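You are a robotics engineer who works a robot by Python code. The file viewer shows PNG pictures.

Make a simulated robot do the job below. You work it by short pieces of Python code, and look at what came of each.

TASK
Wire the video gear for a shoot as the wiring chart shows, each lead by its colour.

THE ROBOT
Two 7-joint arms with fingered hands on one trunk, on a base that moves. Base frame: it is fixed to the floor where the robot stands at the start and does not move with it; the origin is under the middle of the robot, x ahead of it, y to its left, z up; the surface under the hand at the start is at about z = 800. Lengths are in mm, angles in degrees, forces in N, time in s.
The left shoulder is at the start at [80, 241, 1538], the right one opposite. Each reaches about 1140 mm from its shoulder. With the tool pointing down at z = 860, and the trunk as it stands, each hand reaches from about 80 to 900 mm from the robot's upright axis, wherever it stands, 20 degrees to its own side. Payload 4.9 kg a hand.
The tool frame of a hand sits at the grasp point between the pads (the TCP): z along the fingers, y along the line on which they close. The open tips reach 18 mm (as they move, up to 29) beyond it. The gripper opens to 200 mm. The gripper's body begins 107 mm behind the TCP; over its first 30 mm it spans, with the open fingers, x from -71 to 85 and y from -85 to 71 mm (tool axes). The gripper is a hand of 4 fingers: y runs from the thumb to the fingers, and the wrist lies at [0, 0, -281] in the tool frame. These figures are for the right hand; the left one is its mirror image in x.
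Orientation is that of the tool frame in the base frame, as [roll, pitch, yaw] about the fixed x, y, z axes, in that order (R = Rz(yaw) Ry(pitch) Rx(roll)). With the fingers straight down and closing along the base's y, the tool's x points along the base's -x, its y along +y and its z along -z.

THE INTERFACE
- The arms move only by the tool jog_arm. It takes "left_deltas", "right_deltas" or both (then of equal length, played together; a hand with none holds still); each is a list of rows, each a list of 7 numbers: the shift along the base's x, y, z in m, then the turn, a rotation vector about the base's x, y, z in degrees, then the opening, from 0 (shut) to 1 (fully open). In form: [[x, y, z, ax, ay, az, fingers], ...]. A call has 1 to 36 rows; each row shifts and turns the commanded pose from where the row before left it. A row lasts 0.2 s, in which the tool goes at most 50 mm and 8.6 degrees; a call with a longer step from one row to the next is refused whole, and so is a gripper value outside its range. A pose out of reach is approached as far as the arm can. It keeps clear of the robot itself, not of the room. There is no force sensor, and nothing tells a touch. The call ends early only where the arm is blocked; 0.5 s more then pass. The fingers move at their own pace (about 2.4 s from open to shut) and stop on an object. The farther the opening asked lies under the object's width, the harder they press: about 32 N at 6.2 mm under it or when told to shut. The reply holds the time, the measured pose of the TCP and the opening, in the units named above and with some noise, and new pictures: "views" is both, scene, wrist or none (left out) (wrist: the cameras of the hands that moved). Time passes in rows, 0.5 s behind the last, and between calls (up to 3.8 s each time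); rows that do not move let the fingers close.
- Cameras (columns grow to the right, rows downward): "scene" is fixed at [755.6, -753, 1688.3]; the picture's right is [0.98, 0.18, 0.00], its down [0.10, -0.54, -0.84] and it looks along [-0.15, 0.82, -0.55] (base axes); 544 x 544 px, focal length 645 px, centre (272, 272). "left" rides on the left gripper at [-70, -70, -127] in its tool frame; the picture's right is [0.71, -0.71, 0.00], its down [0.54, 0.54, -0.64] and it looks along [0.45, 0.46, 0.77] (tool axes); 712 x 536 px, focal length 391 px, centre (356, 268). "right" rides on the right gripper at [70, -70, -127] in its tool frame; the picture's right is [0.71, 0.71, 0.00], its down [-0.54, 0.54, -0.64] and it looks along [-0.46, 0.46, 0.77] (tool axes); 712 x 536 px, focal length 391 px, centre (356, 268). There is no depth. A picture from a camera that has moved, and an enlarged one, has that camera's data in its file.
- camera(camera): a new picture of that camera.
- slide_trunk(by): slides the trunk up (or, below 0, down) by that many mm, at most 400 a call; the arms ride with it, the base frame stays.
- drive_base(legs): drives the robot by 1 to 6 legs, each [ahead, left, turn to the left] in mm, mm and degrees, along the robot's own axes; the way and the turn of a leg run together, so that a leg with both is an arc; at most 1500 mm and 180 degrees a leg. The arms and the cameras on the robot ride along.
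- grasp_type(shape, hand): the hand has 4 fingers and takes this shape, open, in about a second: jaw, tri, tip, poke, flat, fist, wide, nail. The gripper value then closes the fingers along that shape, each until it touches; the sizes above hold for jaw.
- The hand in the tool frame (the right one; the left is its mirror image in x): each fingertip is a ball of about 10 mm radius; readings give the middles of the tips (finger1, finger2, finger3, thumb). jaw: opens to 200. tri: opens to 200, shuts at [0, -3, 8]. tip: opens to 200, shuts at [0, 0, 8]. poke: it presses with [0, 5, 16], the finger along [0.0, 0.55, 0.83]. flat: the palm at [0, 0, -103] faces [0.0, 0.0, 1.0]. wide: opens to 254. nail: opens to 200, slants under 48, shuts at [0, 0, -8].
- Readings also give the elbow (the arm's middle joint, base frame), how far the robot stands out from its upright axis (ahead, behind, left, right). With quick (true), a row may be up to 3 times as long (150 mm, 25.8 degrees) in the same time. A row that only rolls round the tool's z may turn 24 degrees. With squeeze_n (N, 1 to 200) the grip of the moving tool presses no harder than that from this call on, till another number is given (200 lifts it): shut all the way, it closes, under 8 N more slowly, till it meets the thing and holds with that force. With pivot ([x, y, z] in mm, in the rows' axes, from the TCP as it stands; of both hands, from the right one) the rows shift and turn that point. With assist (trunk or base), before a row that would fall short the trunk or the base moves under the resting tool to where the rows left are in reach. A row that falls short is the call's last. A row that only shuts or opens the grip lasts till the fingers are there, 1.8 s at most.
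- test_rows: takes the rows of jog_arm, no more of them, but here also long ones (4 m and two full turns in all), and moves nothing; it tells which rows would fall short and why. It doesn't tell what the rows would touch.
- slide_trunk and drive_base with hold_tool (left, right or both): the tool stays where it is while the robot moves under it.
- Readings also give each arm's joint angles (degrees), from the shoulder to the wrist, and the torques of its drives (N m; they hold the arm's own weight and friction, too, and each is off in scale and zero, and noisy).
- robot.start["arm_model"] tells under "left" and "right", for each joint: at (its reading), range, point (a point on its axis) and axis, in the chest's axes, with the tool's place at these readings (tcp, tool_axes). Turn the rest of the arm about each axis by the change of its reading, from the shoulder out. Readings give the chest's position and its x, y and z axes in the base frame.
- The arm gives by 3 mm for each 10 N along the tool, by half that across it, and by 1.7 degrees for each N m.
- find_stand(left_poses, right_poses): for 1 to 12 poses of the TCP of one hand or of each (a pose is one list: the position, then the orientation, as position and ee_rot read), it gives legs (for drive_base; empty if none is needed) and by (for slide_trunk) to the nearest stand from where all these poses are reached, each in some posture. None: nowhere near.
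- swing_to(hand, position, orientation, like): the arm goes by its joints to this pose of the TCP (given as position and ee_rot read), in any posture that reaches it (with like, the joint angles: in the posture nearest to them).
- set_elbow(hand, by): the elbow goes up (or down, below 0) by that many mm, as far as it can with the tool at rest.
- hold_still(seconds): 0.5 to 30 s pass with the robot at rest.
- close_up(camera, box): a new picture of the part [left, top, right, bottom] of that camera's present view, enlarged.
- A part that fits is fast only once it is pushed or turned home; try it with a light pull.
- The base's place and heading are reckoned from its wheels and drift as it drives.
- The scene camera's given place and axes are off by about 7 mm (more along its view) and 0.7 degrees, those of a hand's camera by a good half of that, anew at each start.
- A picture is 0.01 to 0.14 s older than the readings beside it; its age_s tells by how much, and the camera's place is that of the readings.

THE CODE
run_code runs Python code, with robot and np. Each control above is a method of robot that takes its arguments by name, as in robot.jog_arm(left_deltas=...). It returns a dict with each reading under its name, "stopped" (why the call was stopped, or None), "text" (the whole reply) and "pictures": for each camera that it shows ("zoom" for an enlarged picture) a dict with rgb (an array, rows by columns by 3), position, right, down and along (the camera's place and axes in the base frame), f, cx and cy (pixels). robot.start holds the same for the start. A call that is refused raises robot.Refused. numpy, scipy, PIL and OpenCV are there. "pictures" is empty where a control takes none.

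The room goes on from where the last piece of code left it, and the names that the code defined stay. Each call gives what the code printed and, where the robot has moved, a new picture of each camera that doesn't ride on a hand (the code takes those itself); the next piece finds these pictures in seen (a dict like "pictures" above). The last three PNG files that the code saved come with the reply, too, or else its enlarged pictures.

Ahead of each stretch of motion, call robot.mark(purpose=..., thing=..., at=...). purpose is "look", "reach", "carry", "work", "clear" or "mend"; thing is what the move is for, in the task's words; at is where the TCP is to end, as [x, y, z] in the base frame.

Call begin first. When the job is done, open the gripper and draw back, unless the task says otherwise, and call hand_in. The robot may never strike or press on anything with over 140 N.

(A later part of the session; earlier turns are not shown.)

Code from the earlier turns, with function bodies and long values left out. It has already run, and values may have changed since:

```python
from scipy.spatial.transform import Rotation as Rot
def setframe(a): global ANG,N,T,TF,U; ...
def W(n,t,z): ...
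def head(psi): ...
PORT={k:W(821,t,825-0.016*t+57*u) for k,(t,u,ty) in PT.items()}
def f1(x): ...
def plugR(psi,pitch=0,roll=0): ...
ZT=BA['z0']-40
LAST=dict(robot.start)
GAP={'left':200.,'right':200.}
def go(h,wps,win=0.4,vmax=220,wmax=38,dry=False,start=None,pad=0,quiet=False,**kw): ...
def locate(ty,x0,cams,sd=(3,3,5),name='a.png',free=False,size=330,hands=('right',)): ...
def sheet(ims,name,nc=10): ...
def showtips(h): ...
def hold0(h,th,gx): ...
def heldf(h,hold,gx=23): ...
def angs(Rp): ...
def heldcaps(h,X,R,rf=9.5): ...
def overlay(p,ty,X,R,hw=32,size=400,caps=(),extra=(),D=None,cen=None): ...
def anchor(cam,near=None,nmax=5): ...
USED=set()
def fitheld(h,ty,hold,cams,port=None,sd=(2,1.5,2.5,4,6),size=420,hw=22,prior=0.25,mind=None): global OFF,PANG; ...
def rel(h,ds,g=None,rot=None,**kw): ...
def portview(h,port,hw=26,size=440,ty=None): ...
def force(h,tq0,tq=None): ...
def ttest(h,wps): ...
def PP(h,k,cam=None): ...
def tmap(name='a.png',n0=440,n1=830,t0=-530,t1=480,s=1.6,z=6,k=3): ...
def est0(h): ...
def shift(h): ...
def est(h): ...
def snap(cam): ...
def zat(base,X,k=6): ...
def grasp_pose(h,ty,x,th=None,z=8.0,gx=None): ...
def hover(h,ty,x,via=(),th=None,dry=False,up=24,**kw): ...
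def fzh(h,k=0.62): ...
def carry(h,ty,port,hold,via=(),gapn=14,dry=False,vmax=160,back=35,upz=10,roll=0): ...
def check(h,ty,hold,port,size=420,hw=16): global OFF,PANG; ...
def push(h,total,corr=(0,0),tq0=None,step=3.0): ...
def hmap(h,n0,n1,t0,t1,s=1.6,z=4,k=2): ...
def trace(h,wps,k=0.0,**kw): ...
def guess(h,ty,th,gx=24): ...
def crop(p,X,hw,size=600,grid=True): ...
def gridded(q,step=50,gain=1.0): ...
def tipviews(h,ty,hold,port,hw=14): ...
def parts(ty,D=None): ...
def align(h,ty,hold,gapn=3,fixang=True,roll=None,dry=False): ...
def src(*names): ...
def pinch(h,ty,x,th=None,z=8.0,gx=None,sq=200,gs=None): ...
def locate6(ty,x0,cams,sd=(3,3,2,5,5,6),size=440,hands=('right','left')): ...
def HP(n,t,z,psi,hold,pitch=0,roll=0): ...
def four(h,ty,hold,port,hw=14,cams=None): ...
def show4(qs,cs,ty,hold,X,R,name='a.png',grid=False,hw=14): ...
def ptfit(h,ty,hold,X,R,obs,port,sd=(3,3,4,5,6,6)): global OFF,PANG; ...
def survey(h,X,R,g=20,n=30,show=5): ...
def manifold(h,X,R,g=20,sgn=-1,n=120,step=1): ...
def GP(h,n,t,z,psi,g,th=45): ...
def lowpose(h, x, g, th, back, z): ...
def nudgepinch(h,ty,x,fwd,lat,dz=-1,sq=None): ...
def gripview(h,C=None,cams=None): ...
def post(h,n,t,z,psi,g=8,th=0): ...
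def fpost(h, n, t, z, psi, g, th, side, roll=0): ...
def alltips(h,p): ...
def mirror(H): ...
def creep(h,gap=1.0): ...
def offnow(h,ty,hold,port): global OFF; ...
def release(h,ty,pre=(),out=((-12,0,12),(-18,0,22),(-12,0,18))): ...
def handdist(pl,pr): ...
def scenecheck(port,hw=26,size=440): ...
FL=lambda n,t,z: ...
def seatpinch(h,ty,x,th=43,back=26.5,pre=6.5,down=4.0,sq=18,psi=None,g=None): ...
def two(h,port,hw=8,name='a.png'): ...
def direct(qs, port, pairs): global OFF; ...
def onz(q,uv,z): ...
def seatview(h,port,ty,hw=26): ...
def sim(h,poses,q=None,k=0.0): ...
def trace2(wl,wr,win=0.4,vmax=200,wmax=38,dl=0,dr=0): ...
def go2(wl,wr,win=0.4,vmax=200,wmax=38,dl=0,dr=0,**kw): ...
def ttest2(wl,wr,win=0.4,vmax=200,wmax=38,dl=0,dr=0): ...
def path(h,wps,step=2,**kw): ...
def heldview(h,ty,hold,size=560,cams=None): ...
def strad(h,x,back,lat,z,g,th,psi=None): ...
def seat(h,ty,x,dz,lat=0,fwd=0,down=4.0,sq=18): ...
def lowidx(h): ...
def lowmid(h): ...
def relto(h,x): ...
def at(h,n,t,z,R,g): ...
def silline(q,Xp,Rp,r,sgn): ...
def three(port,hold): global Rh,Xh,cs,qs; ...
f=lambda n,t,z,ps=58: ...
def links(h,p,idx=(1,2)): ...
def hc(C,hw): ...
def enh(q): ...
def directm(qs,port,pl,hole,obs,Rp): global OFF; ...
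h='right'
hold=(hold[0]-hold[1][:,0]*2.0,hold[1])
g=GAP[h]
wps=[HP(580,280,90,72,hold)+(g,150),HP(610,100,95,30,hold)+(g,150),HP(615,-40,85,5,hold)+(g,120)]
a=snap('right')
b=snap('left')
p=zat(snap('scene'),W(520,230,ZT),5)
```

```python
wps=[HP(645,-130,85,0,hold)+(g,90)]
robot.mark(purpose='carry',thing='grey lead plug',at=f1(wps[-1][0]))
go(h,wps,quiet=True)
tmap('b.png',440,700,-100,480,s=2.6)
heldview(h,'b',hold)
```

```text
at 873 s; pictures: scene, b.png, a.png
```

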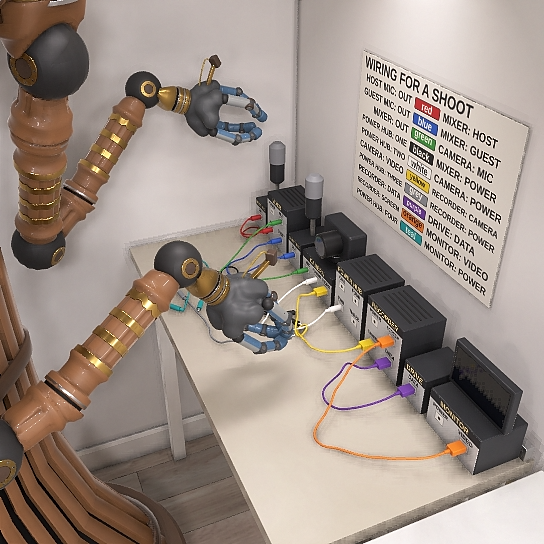

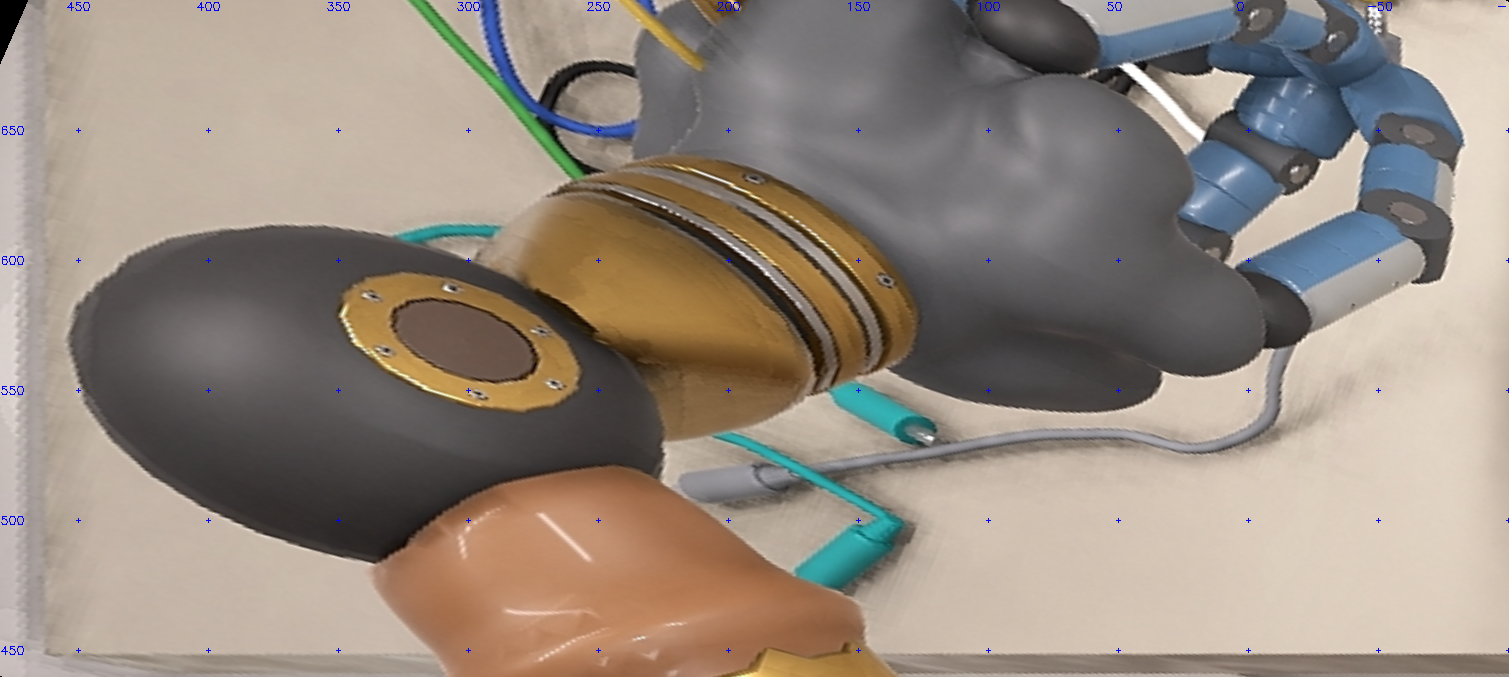

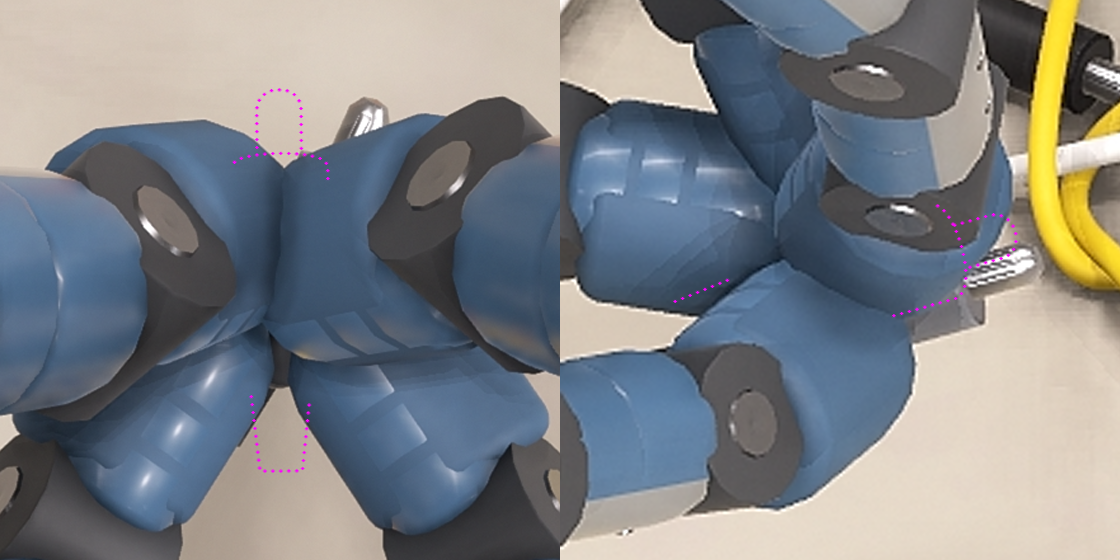

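```python
def yawhold(hold,dpsi,about=-24,dx=0):
    o,Rr=hold;C=o+Rr[:,0]*about;R2=Rr@Rot.from_euler('z',dpsi,degrees=True).as_matrix()
    return (C-R2[:,0]*(about-dx),R2)
hold2=yawhold(hold,-21)
qs,cs,X,R=four(h,'b',hold2,'hub3')
show4(qs,cs,'b',hold2,X,R,grid=True)
```

```text
at 873 s; pictures: a.png
```

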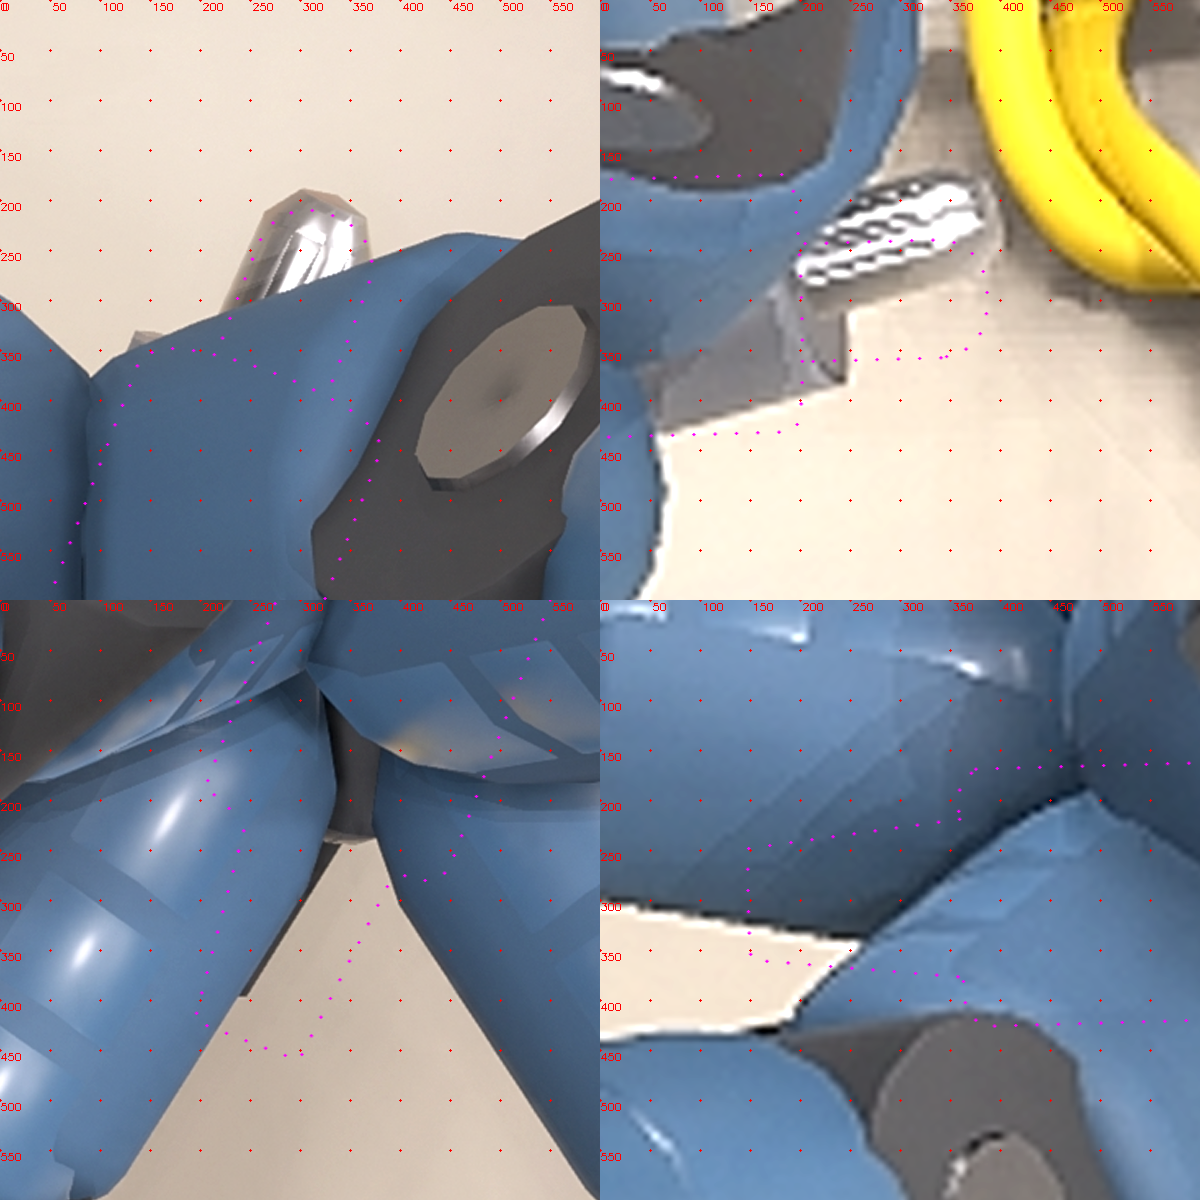

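```python
ax=[[0,0,0],[9,0,0]]
obs=[(qs[0],(6.25,0,0),(310,248),4),(qs[0],ax,(275,330),5),(qs[1],(6.25,0,0),(345,225),15),(qs[1],ax,(225,258),15),(qs[2],(-37.6,0,0),(192,371),8)]
hold3=ptfit(h,'b',hold2,X,R,obs,'hub3',sd=(3,3,3,8,12,6))
show4(qs,cs,'b',hold3,X,R,grid=True)
```

```text
x [1.2, 2.5, -3.4, -4.3, 13.8, 0.0] res [0.4, -0.3, 0.4, -0.7, 0.6, 0.4, -0.1, 0.6] sd [0.3, 0.3, 1.2, 0.6, 2.8, 6.0] 
tip-port [-162.1, -46.8, 48.7] [-25.3, 13.7, 0.1]
at 873 s; pictures: a.png
```

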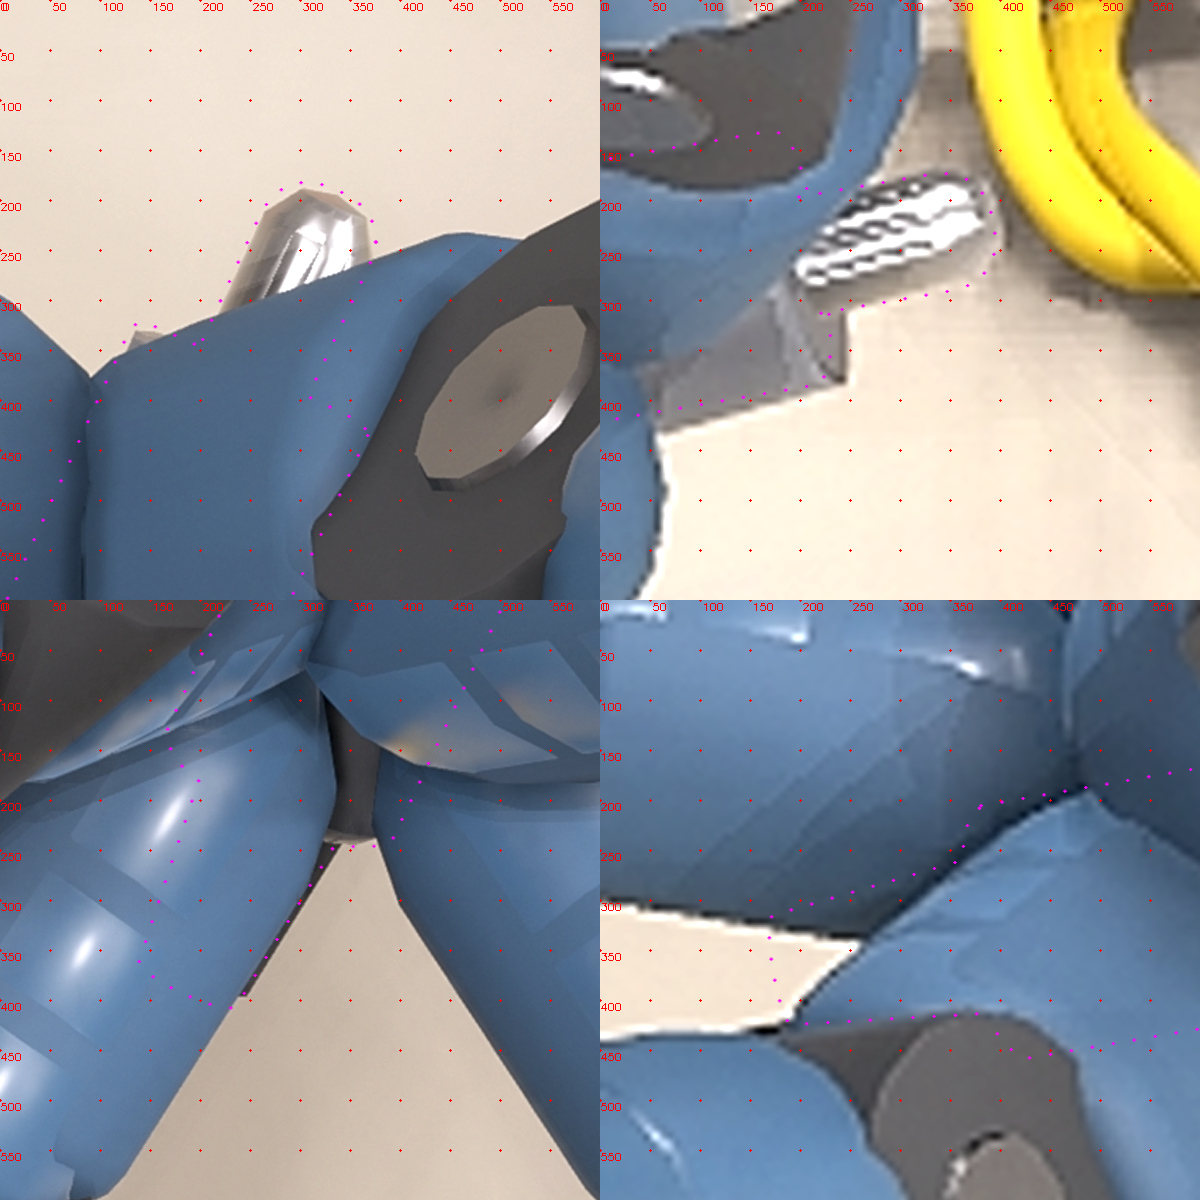

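```python
wps=[HP(630,-245,60,0,hold)+(g,110),HP(635,-205,40,15,hold)+(g,100),HP(655,-135,22,33,hold)+(g,90),HP(657,-130,6.5,35,hold)+(g,30)]
trace(h,wps)
robot.mark(purpose='carry',thing='grey lead plug',at=f1(wps[-1][0]))
go(h,wps,quiet=True)
showtips(h);print(LAST['right_joint torques'])
tmap('b.png',440,760,-300,400,s=2.2)
heldview(h,'b',hold3)
```

```text
16 rows; q [ -4.   1. -37. 104.  21. -67. 106.] err 0 elbow t [-297, -292, -282, -275, -277, -289, -302, -306, -307] clear (151, 'finger', 'rec/hub')
   ['every row is in reach']
  tips [[7.9, 1.0, 4.6], [2.0, 14.4, 7.7], [-11.2, -2.9, 5.7], [0.5, -10.2, 6.6]] 
  in table frame [[647.5, -145.2, 24.0], [644.1, -154.2, 12.5], [632.4, -136.0, 15.8], [642.7, -132.5, 24.3]]
[-0.27, 9.34, -0.54, 13.59, 0.35, -0.03, 0.03]
at 876 s; pictures: scene, b.png, a.png
```

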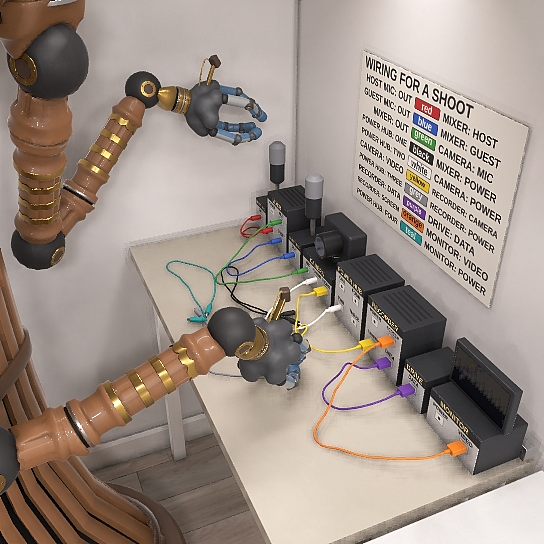

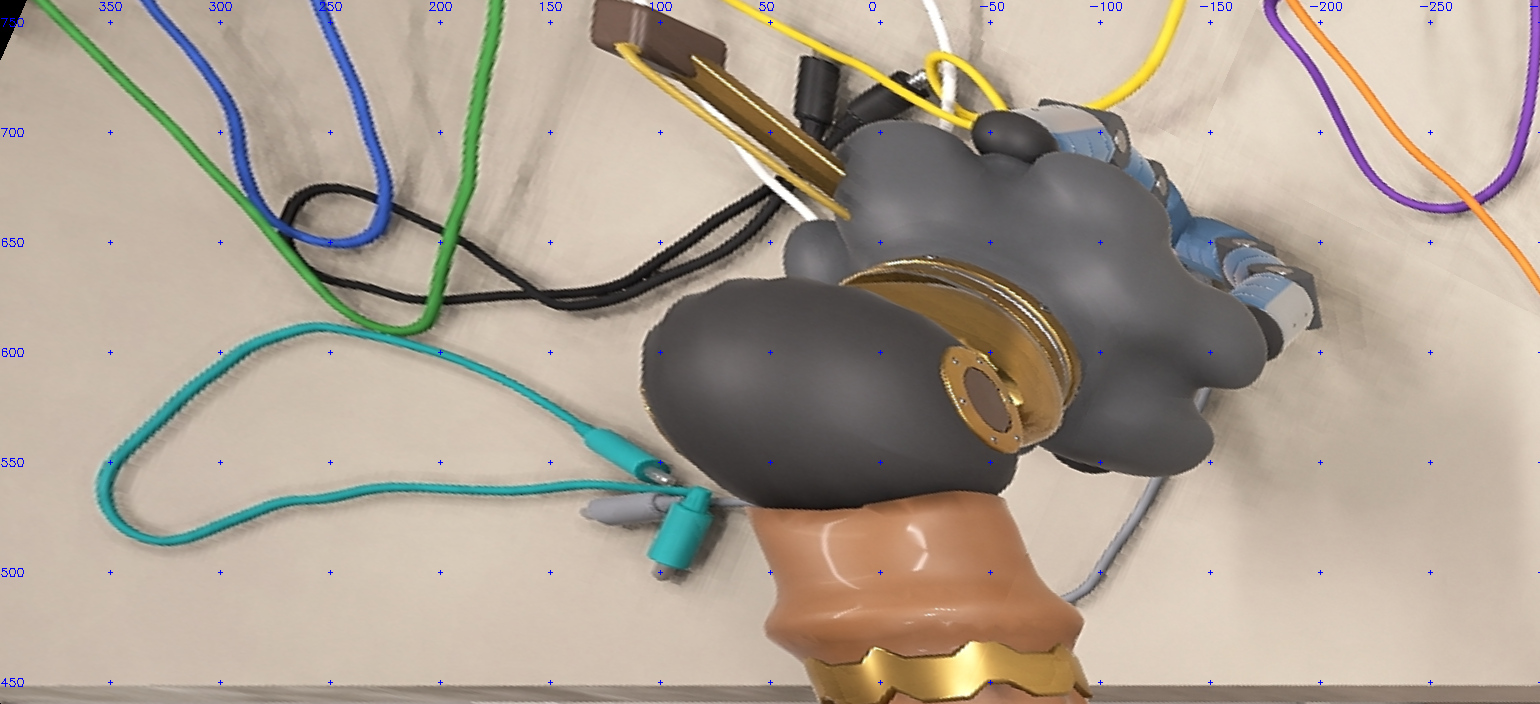

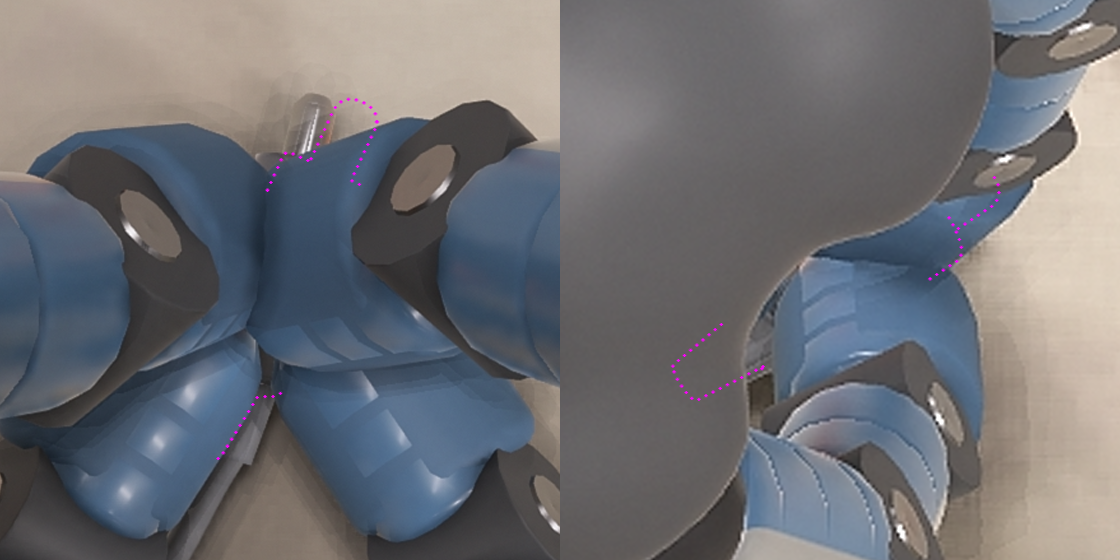

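```python
robot.mark(purpose='mend',thing='grey lead plug',at=f1(est(h)[0]+U*12))
a=head(35)@TF
rel(h,[[0,0,1.5,0,0,0,29],[0,0,2.5,0,0,0,29],[-a[0]*1,-a[1]*1,4,0,0,0,29],[-a[0]*1,-a[1]*1,6,0,0,0,29]])
x,ims=locate('b',(660,-134,15),['right'],sd=(5,5,14),size=500)
print(relto(h,x))
X,R=est(h);im=zat(snap(h),X+R@lowmid(h),1.6)['rgb']
sheet([ims[0],np.clip(im*1.3,0,255)],'a.png')
```

```text
right t 877.5 stop None gap 29.6 tq [1.14, 13.56, 0.18, 20.43, 1.15, 0.99, 0.0] 
  tips [[23.9, -0.2, 7.6], [-0.1, 25.7, 8.1], [-23.7, -0.3, 7.8], [-0.1, -24.1, 7.1]]
plug [659.6, -140.2, 2.0] 0.35
[[-19.7, -20.6, 15.6], [-37.9, 9.4, 16.9]]
at 877 s; pictures: scene, a.png
```

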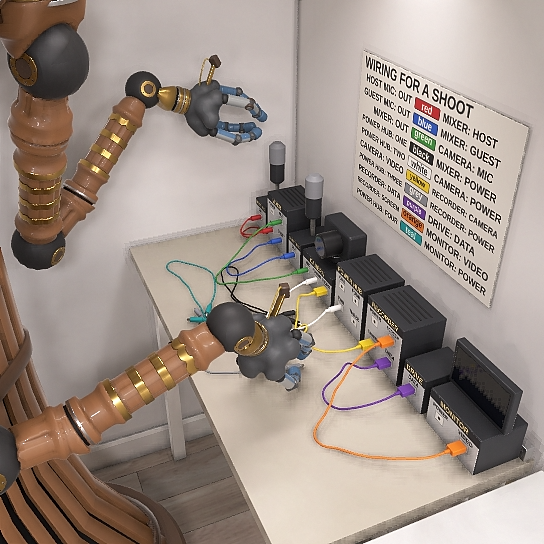

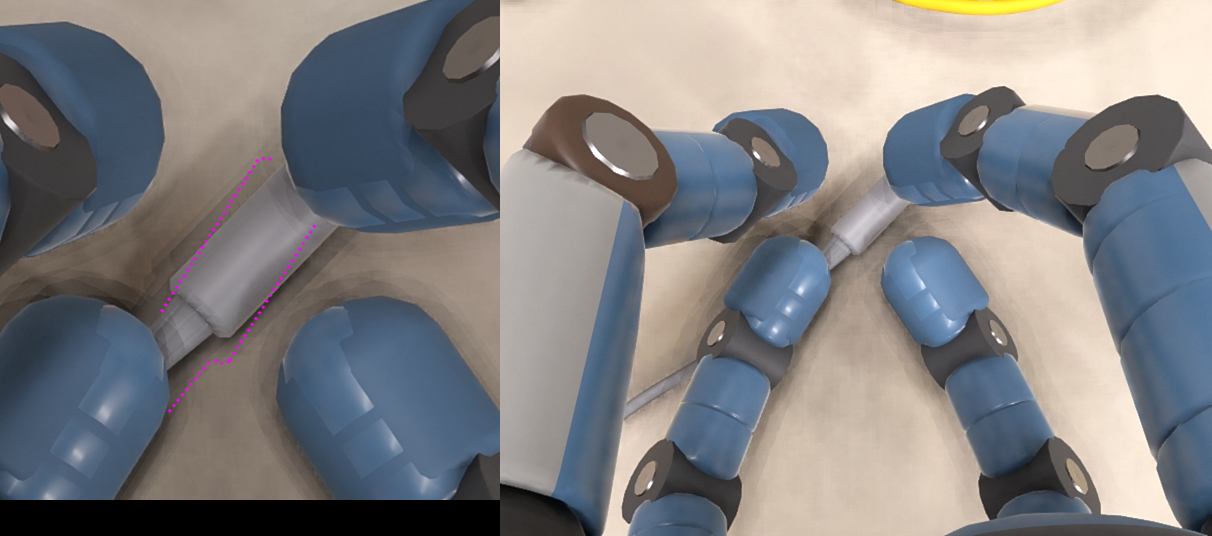

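```python
x,ims=locate('b',(662,-143,-9),['right'],sd=(3,3,6),size=500,name=None)
x2=np.array([x[0],x[1]-2,-14.])
wps=[(est(h)[0]+U*8,est(h)[1],29,40),lowpose(h,x2,29,43,28,27)+(60,)]
print(ttest(h,wps))
go(h,wps,win=0.2,quiet=True)
x,ims=locate('b',x2,['right','scene'],sd=(6,8,12),size=500,name=None)
print(relto(h,x),LAST['right_joint angles'])
X,R=est(h);im=zat(snap(h),X+R@lowmid(h),1.6)['rgb']
sheet(ims+[np.clip(im*1.3,0,255)],'a.png')
```

```text
plug [663.3, -144.2, -10.0] 0.71
['every row is in reach']
plug [663.2, -144.5, -11.0] 0.55
[[-27.4, -16.5, 30.0], [-26.0, 16.8, 29.5]] [47.5, -14.4, -96.7, 104.9, -33.0, -66.8, 161.4]
at 883 s; pictures: scene, a.png
```

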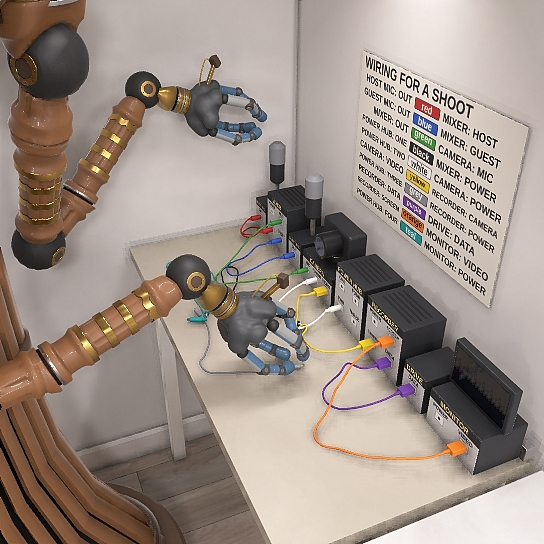

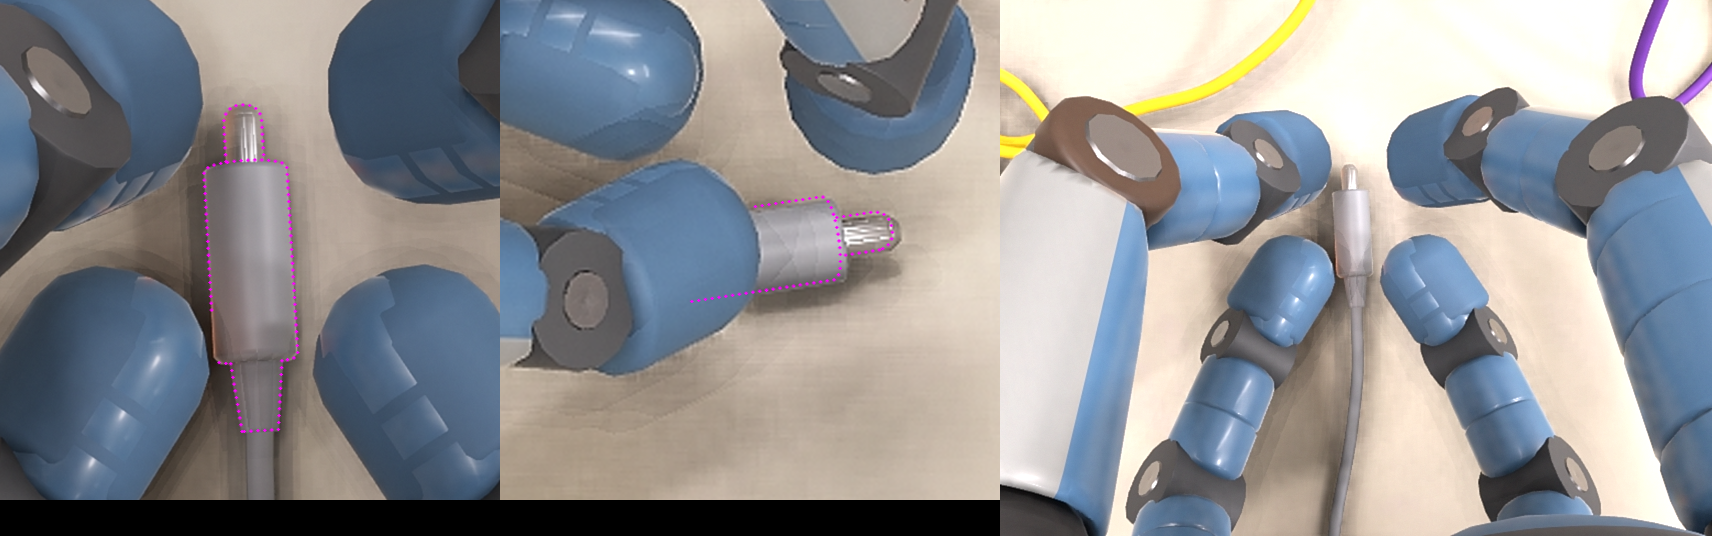

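```python
xg=x.copy()
robot.mark(purpose='reach',thing='grey lead plug',at=f1(lowpose(h,xg,29,43,25.5,6)[0]))
ims=seatpinch(h,'b',xg,43,back=25.5,psi=-11)
X,R=est(h)
Xp=W(xg[0],xg[1],ZT+6)+4*head(xg[2]);Rp=plugR(-11)
hold=(R.T@(Xp-X),R.T@Rp)
heldview(h,'b',hold)
print(PORT['hub3']@TF)
```

```text
down [[-25.3, -16.4, 9.7], [-25.6, 16.5, 10.7]] [1.34, -8.92, -2.53, 13.91, 0.08, 0.24, 0.0]
right t 885.2 stop None gap 19.8 tq [-0.02, -8.61, -3.34, 19.69, -0.58, 1.11, 0.03] 
  tips [[9.0, -0.5, 2.0], [4.2, 13.4, 4.4], [-12.2, -3.4, 4.1], [0.3, -11.7, 3.8]]
  shut [[-19.9, -13.0, 11.6], [-19.9, 10.4, 11.9]]
[814.6 -96.2 839.7]
at 889 s; pictures: scene, a.png
```

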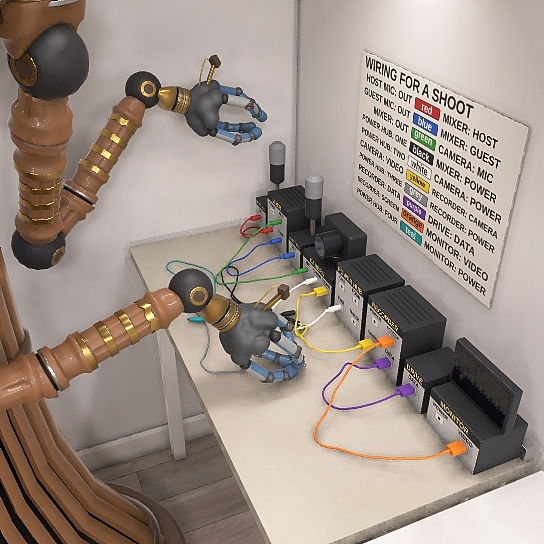

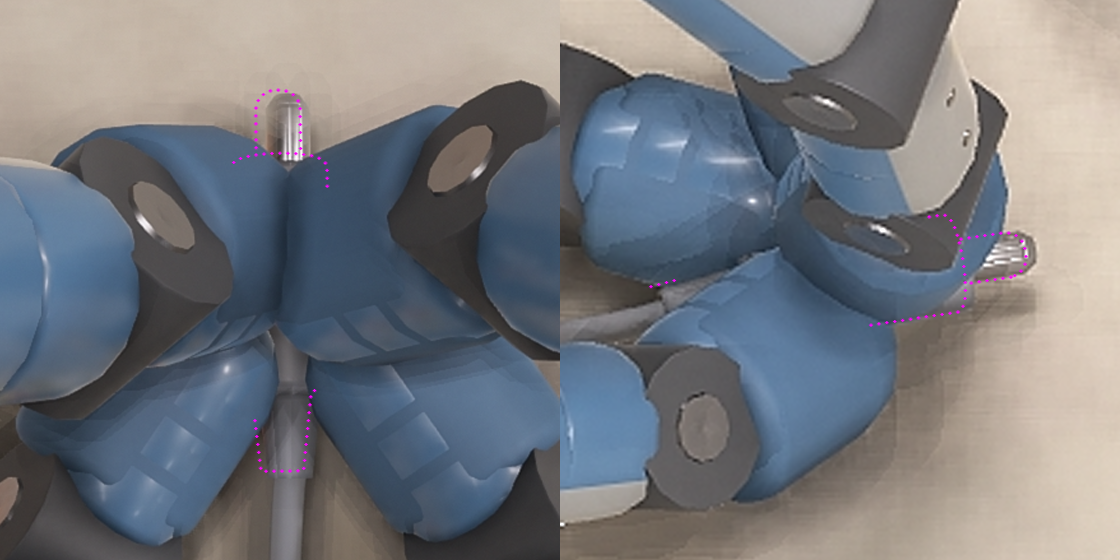

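```python
hold=(hold[0]-hold[1][:,1]*1.2-hold[1][:,0]*0.5,hold[1]);g=GAP[h];port='hub3'
wps=[HP(675,-140,40,-8,hold)+(g,70),HP(750,-102,55,0,hold)+(g,110),HP(792.5,-96.2,40.5,0,hold)+(g,60)]
trace(h,wps)
robot.mark(purpose='carry',thing='grey lead plug',at=f1(wps[-1][0]))
go(h,wps,quiet=True)
tmap('b.png',440,760,-300,400,s=2.2)
qs,cs,X,R=four(h,'b',hold,port)
show4(qs,cs,'b',hold,X,R,grid=True)
```

```text
13 rows; q [  80.  -32. -112.   86.  -28.  -55.  132.] err 0 elbow t [-181, -178, -164, -134, -113, -103, -96] clear (23, 'finger', 'row')
   ['every row is in reach']
at 903 s; pictures: scene, b.png, a.png
```

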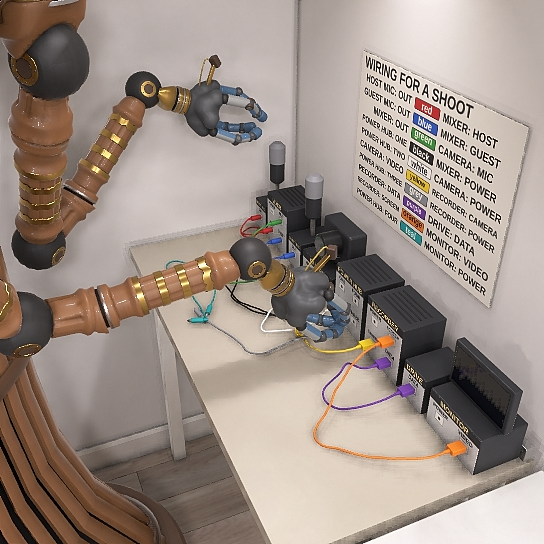

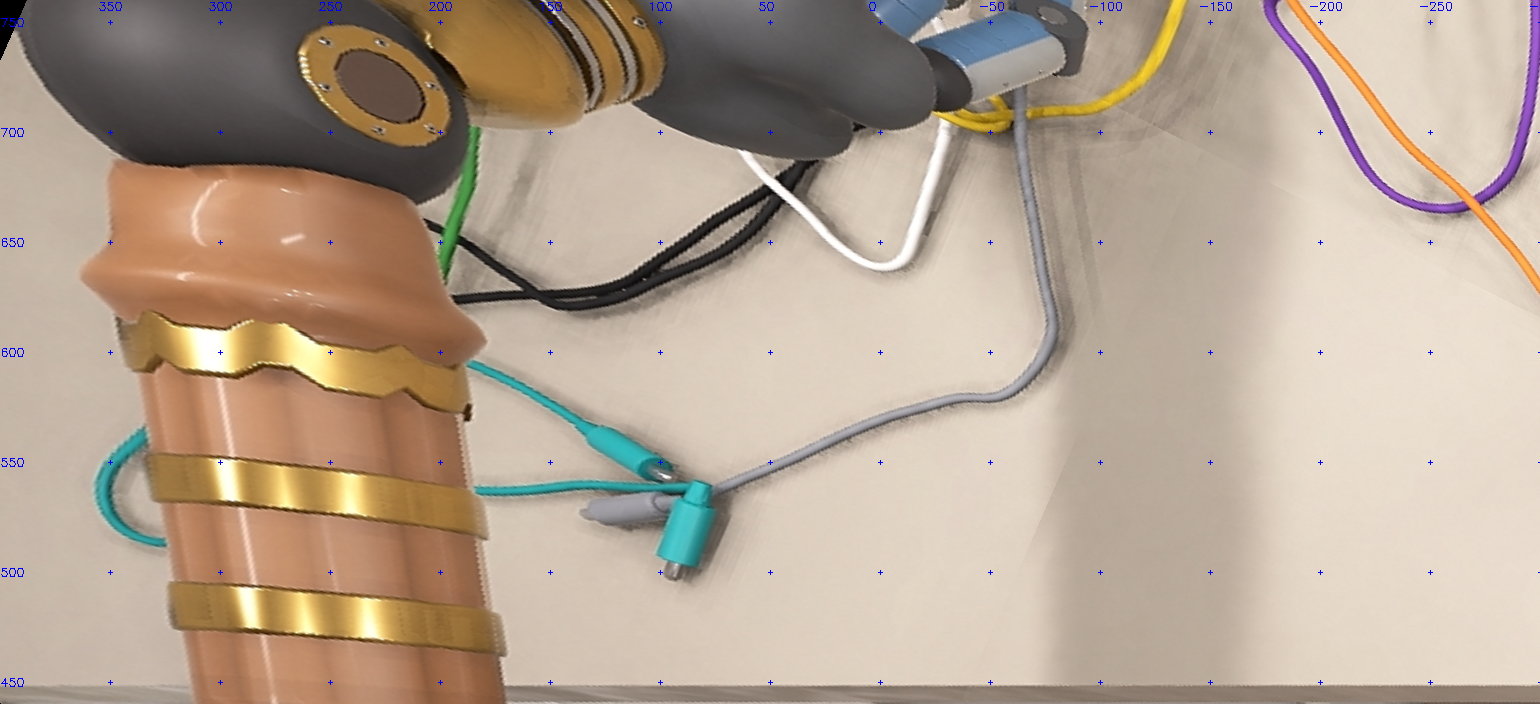

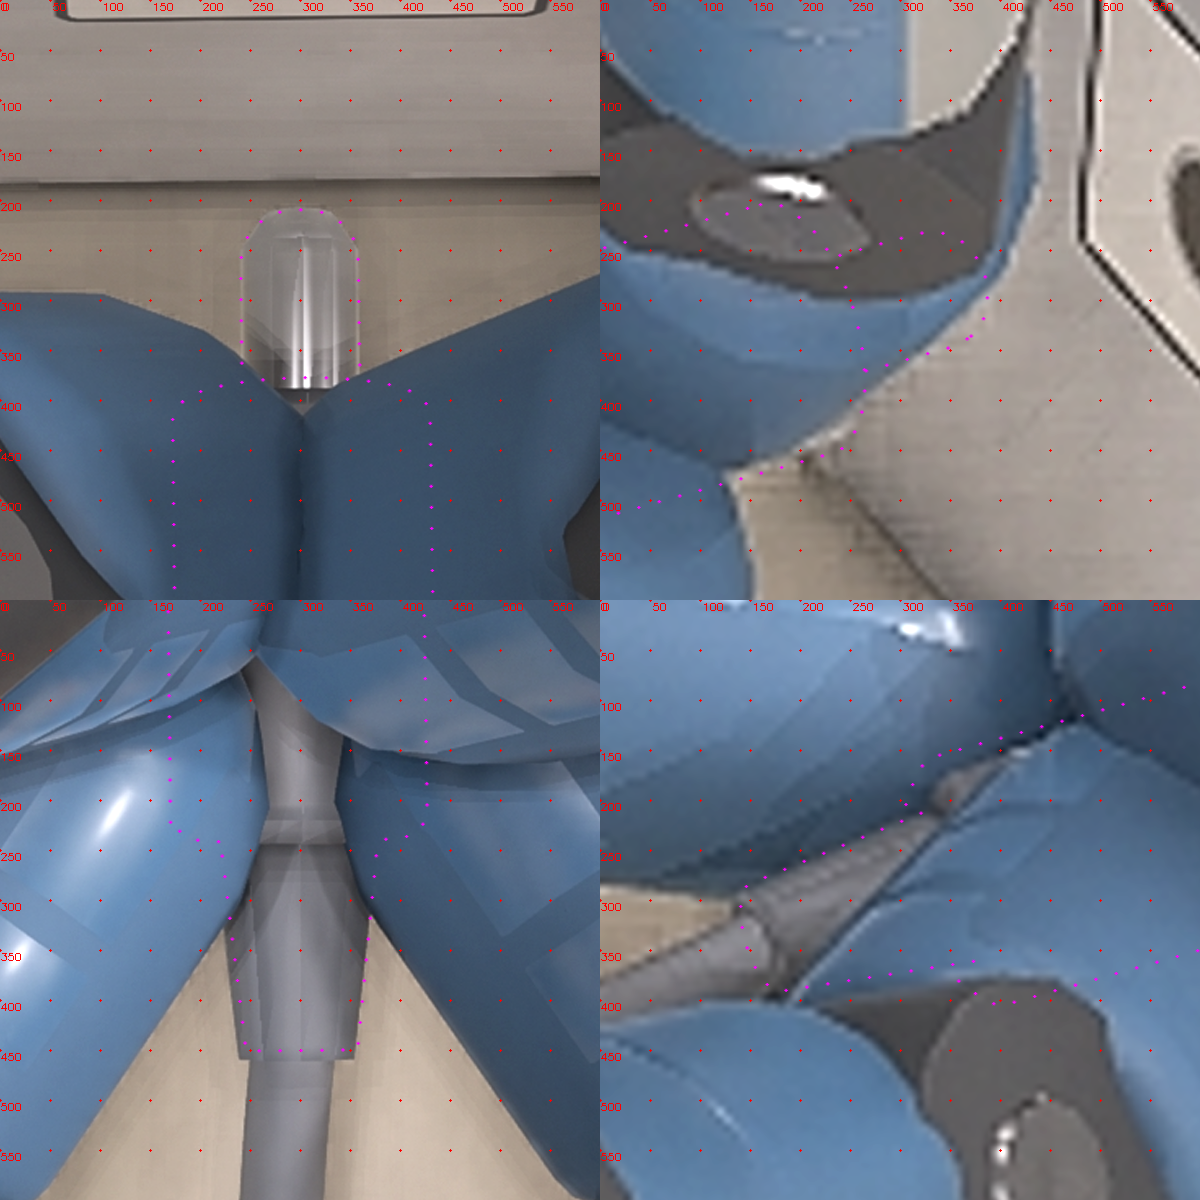

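```python
wps=[HP(796,-96.2,39.5,0,hold,-2,-19)+(g,30)]
trace(h,wps)
go(h,wps,win=0.2,quiet=True,wmax=28)
qs,cs,X,R=four(h,'b',hold,port)
show4(qs,cs,'b',hold,X,R,grid=True)
```

```text
5 rows; q [  81.  -35. -116.   78.  -52.  -55.  137.] err 0 elbow t [-92, -85, -74] clear (19, 'finger', 'rec/hub')
   ['every row is in reach']
at 913 s; pictures: scene, a.png
```

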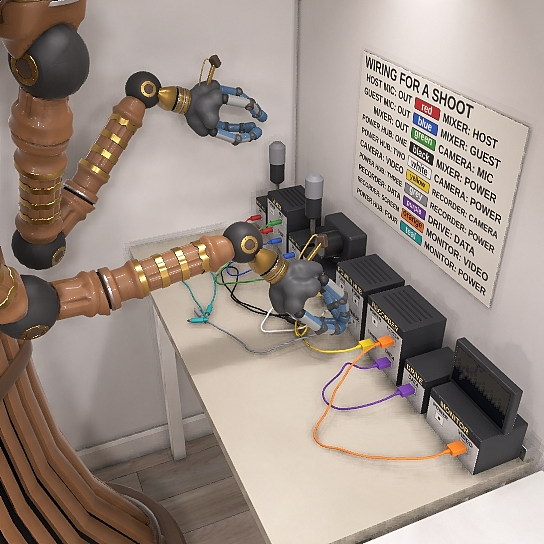

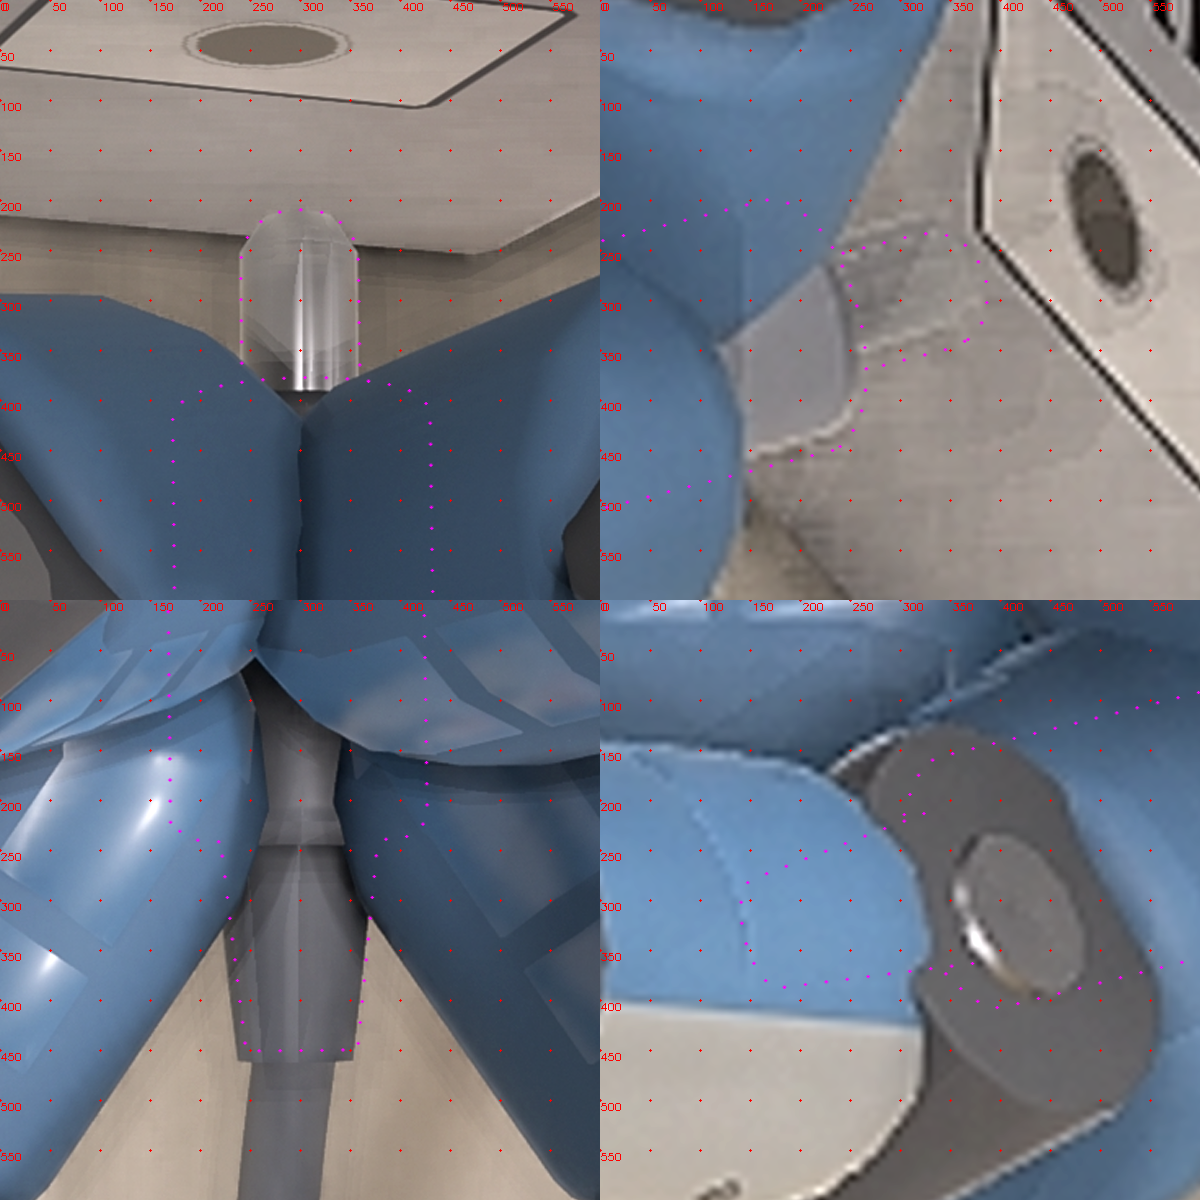

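```python
obs=[(qs[0],(6.25,0,0),(300,266),3),(qs[0],ax,(300,370),3),(qs[1],ax,(248,297),5),(qs[1],ax,(337,267),6),(qs[2],(-37.6,0,0),(296,455),5)]
hold=ptfit(h,'b',hold,X,R,obs,port,sd=(2,2,1,4,2,6))
align(h,'b',hold,3,roll=-19)
offnow(h,'b',hold,port)
q2=two(h,port,8)
```

```text
x [-0.1, 0.2, 0.3, -0.3, 1.3, 0.0] res [-0.1, 1.0, -0.1, 0.7, -0.4, 0.0, -2.3] sd [0.2, 0.2, 0.7, 0.3, 1.5, 6.0] 
tip-port [-7.9, -1.3, 1.0] [0.1, -0.5, -19.2]
  off [-4.4  1.1 -0.5] [0.0, 0.2, -18.9] 2 q [80.0, -35.2, -116.0, 78.2, -52.5, -54.0, 137.9]
at 920 s; pictures: scene, a.png
```

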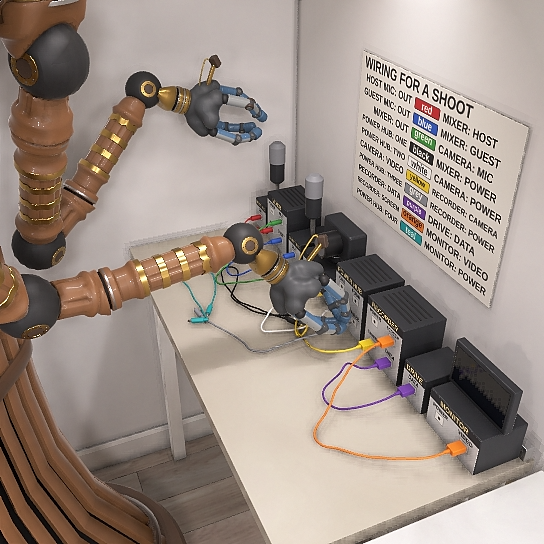

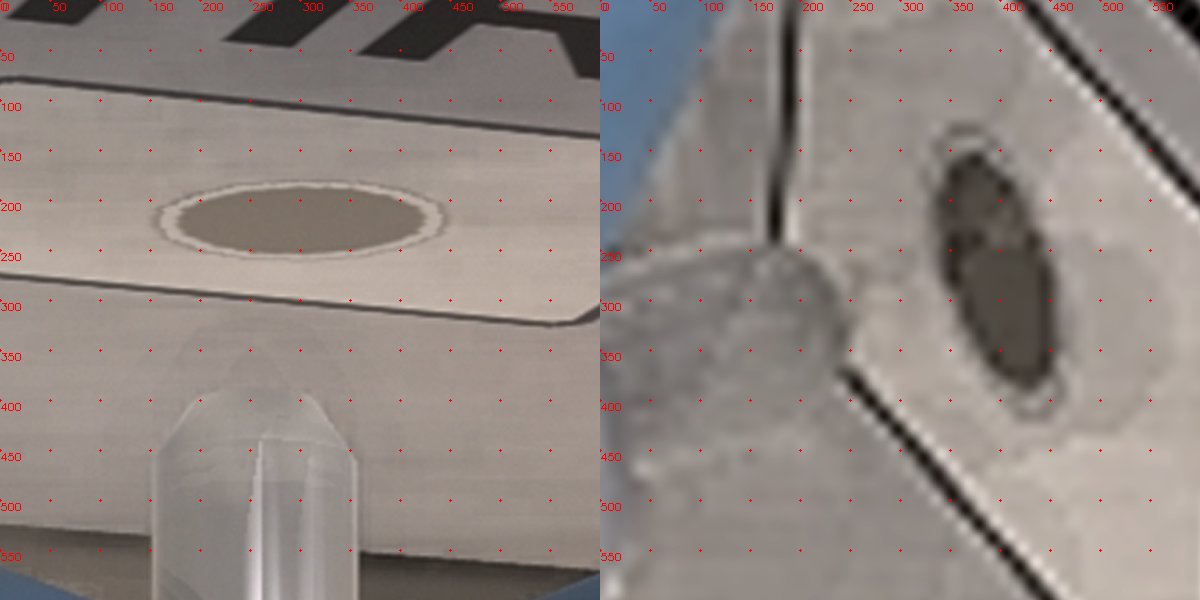

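```python
o=direct(q2,port,[((303,219),(256,382)),((394,270),(240,309))])
```

```text
tip-hole [-4.2  1.  -0.8] res [1.4, -3.6, -3.6, 1.5] sd/3px [0.1 0.1 0.1]
at 920 s; pictures: none, as the robot has not moved
```

```python
robot.mark(purpose='work',thing='grey lead plug into power hub three',at=f1(est(h)[0]+N*18))
TQ0=list(LAST[h+'_joint torques'])
push(h,-o[0]+9+5.0,corr=(-o[1],-o[2]))
seatview(h,port,'b',hw=22)
```

```text
right t 924.1 stop None gap 19.0 tq [3.24, -33.1, -7.4, 19.79, -1.17, 2.45, 0.0] 
  tips [[9.0, -0.5, 2.0], [2.9, 14.2, 5.6], [-13.1, -3.3, 4.5], [0.3, -11.7, 3.8]]
  force [5.6, -1.1, 2.0]
at 927 s; pictures: scene, a.png
```

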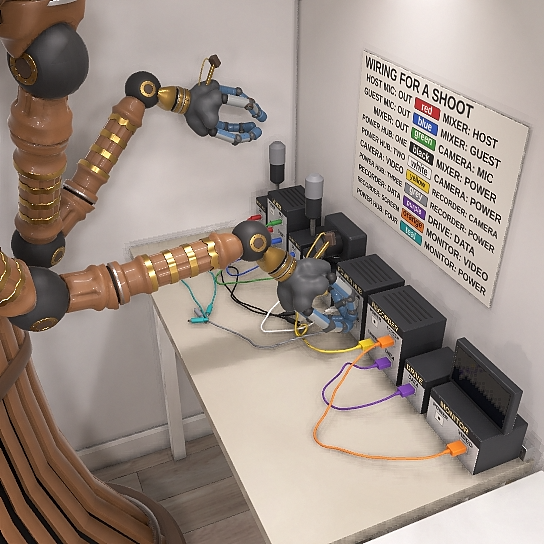

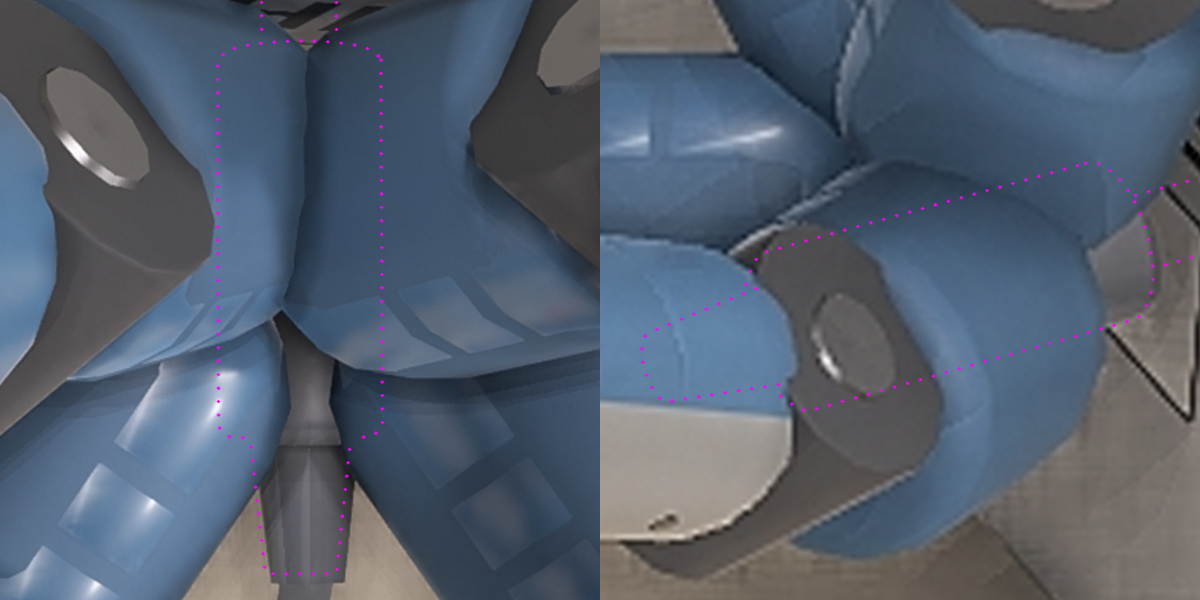

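```python
push(h,1.8)
b=snap('scene');im0=overlay(zat(b,PORT[port]-N*10,6),'b',PORT[port],plugR(0),hw=14,size=440,cen=PORT[port]-N*5)
robot.mark(purpose='clear',thing='grey lead plug',at=f1(est(h)[0]-N*60+U*55))
release(h,'b',pre=[(-3,0,0)])
USED.add(port)
sheet([im0]+portview(h,port,hw=24),'a.png')
tmap('b.png',440,760,-300,400,s=2.2)
```

```text
right t 929.8 stop None gap 19.0 tq [3.81, -32.71, -7.4, 20.12, -1.26, 2.58, 0.06] 
  tips [[9.0, -0.5, 2.0], [3.4, 12.8, 4.3], [-13.1, -3.3, 4.5], [0.3, -11.7, 3.8]]
  force [6.4, -1.5, 1.9]
right t 932.9 stop None gap 27.4 tq [0.71, -25.6, -6.48, 17.15, -0.73, 1.0, 0.03] 
  tips [[24.0, 0.1, 7.5], [-0.6, 22.8, 8.1], [-24.1, -0.9, 8.3], [0.0, -23.7, 8.1]]
at 933 s; pictures: scene, a.png, b.png
```

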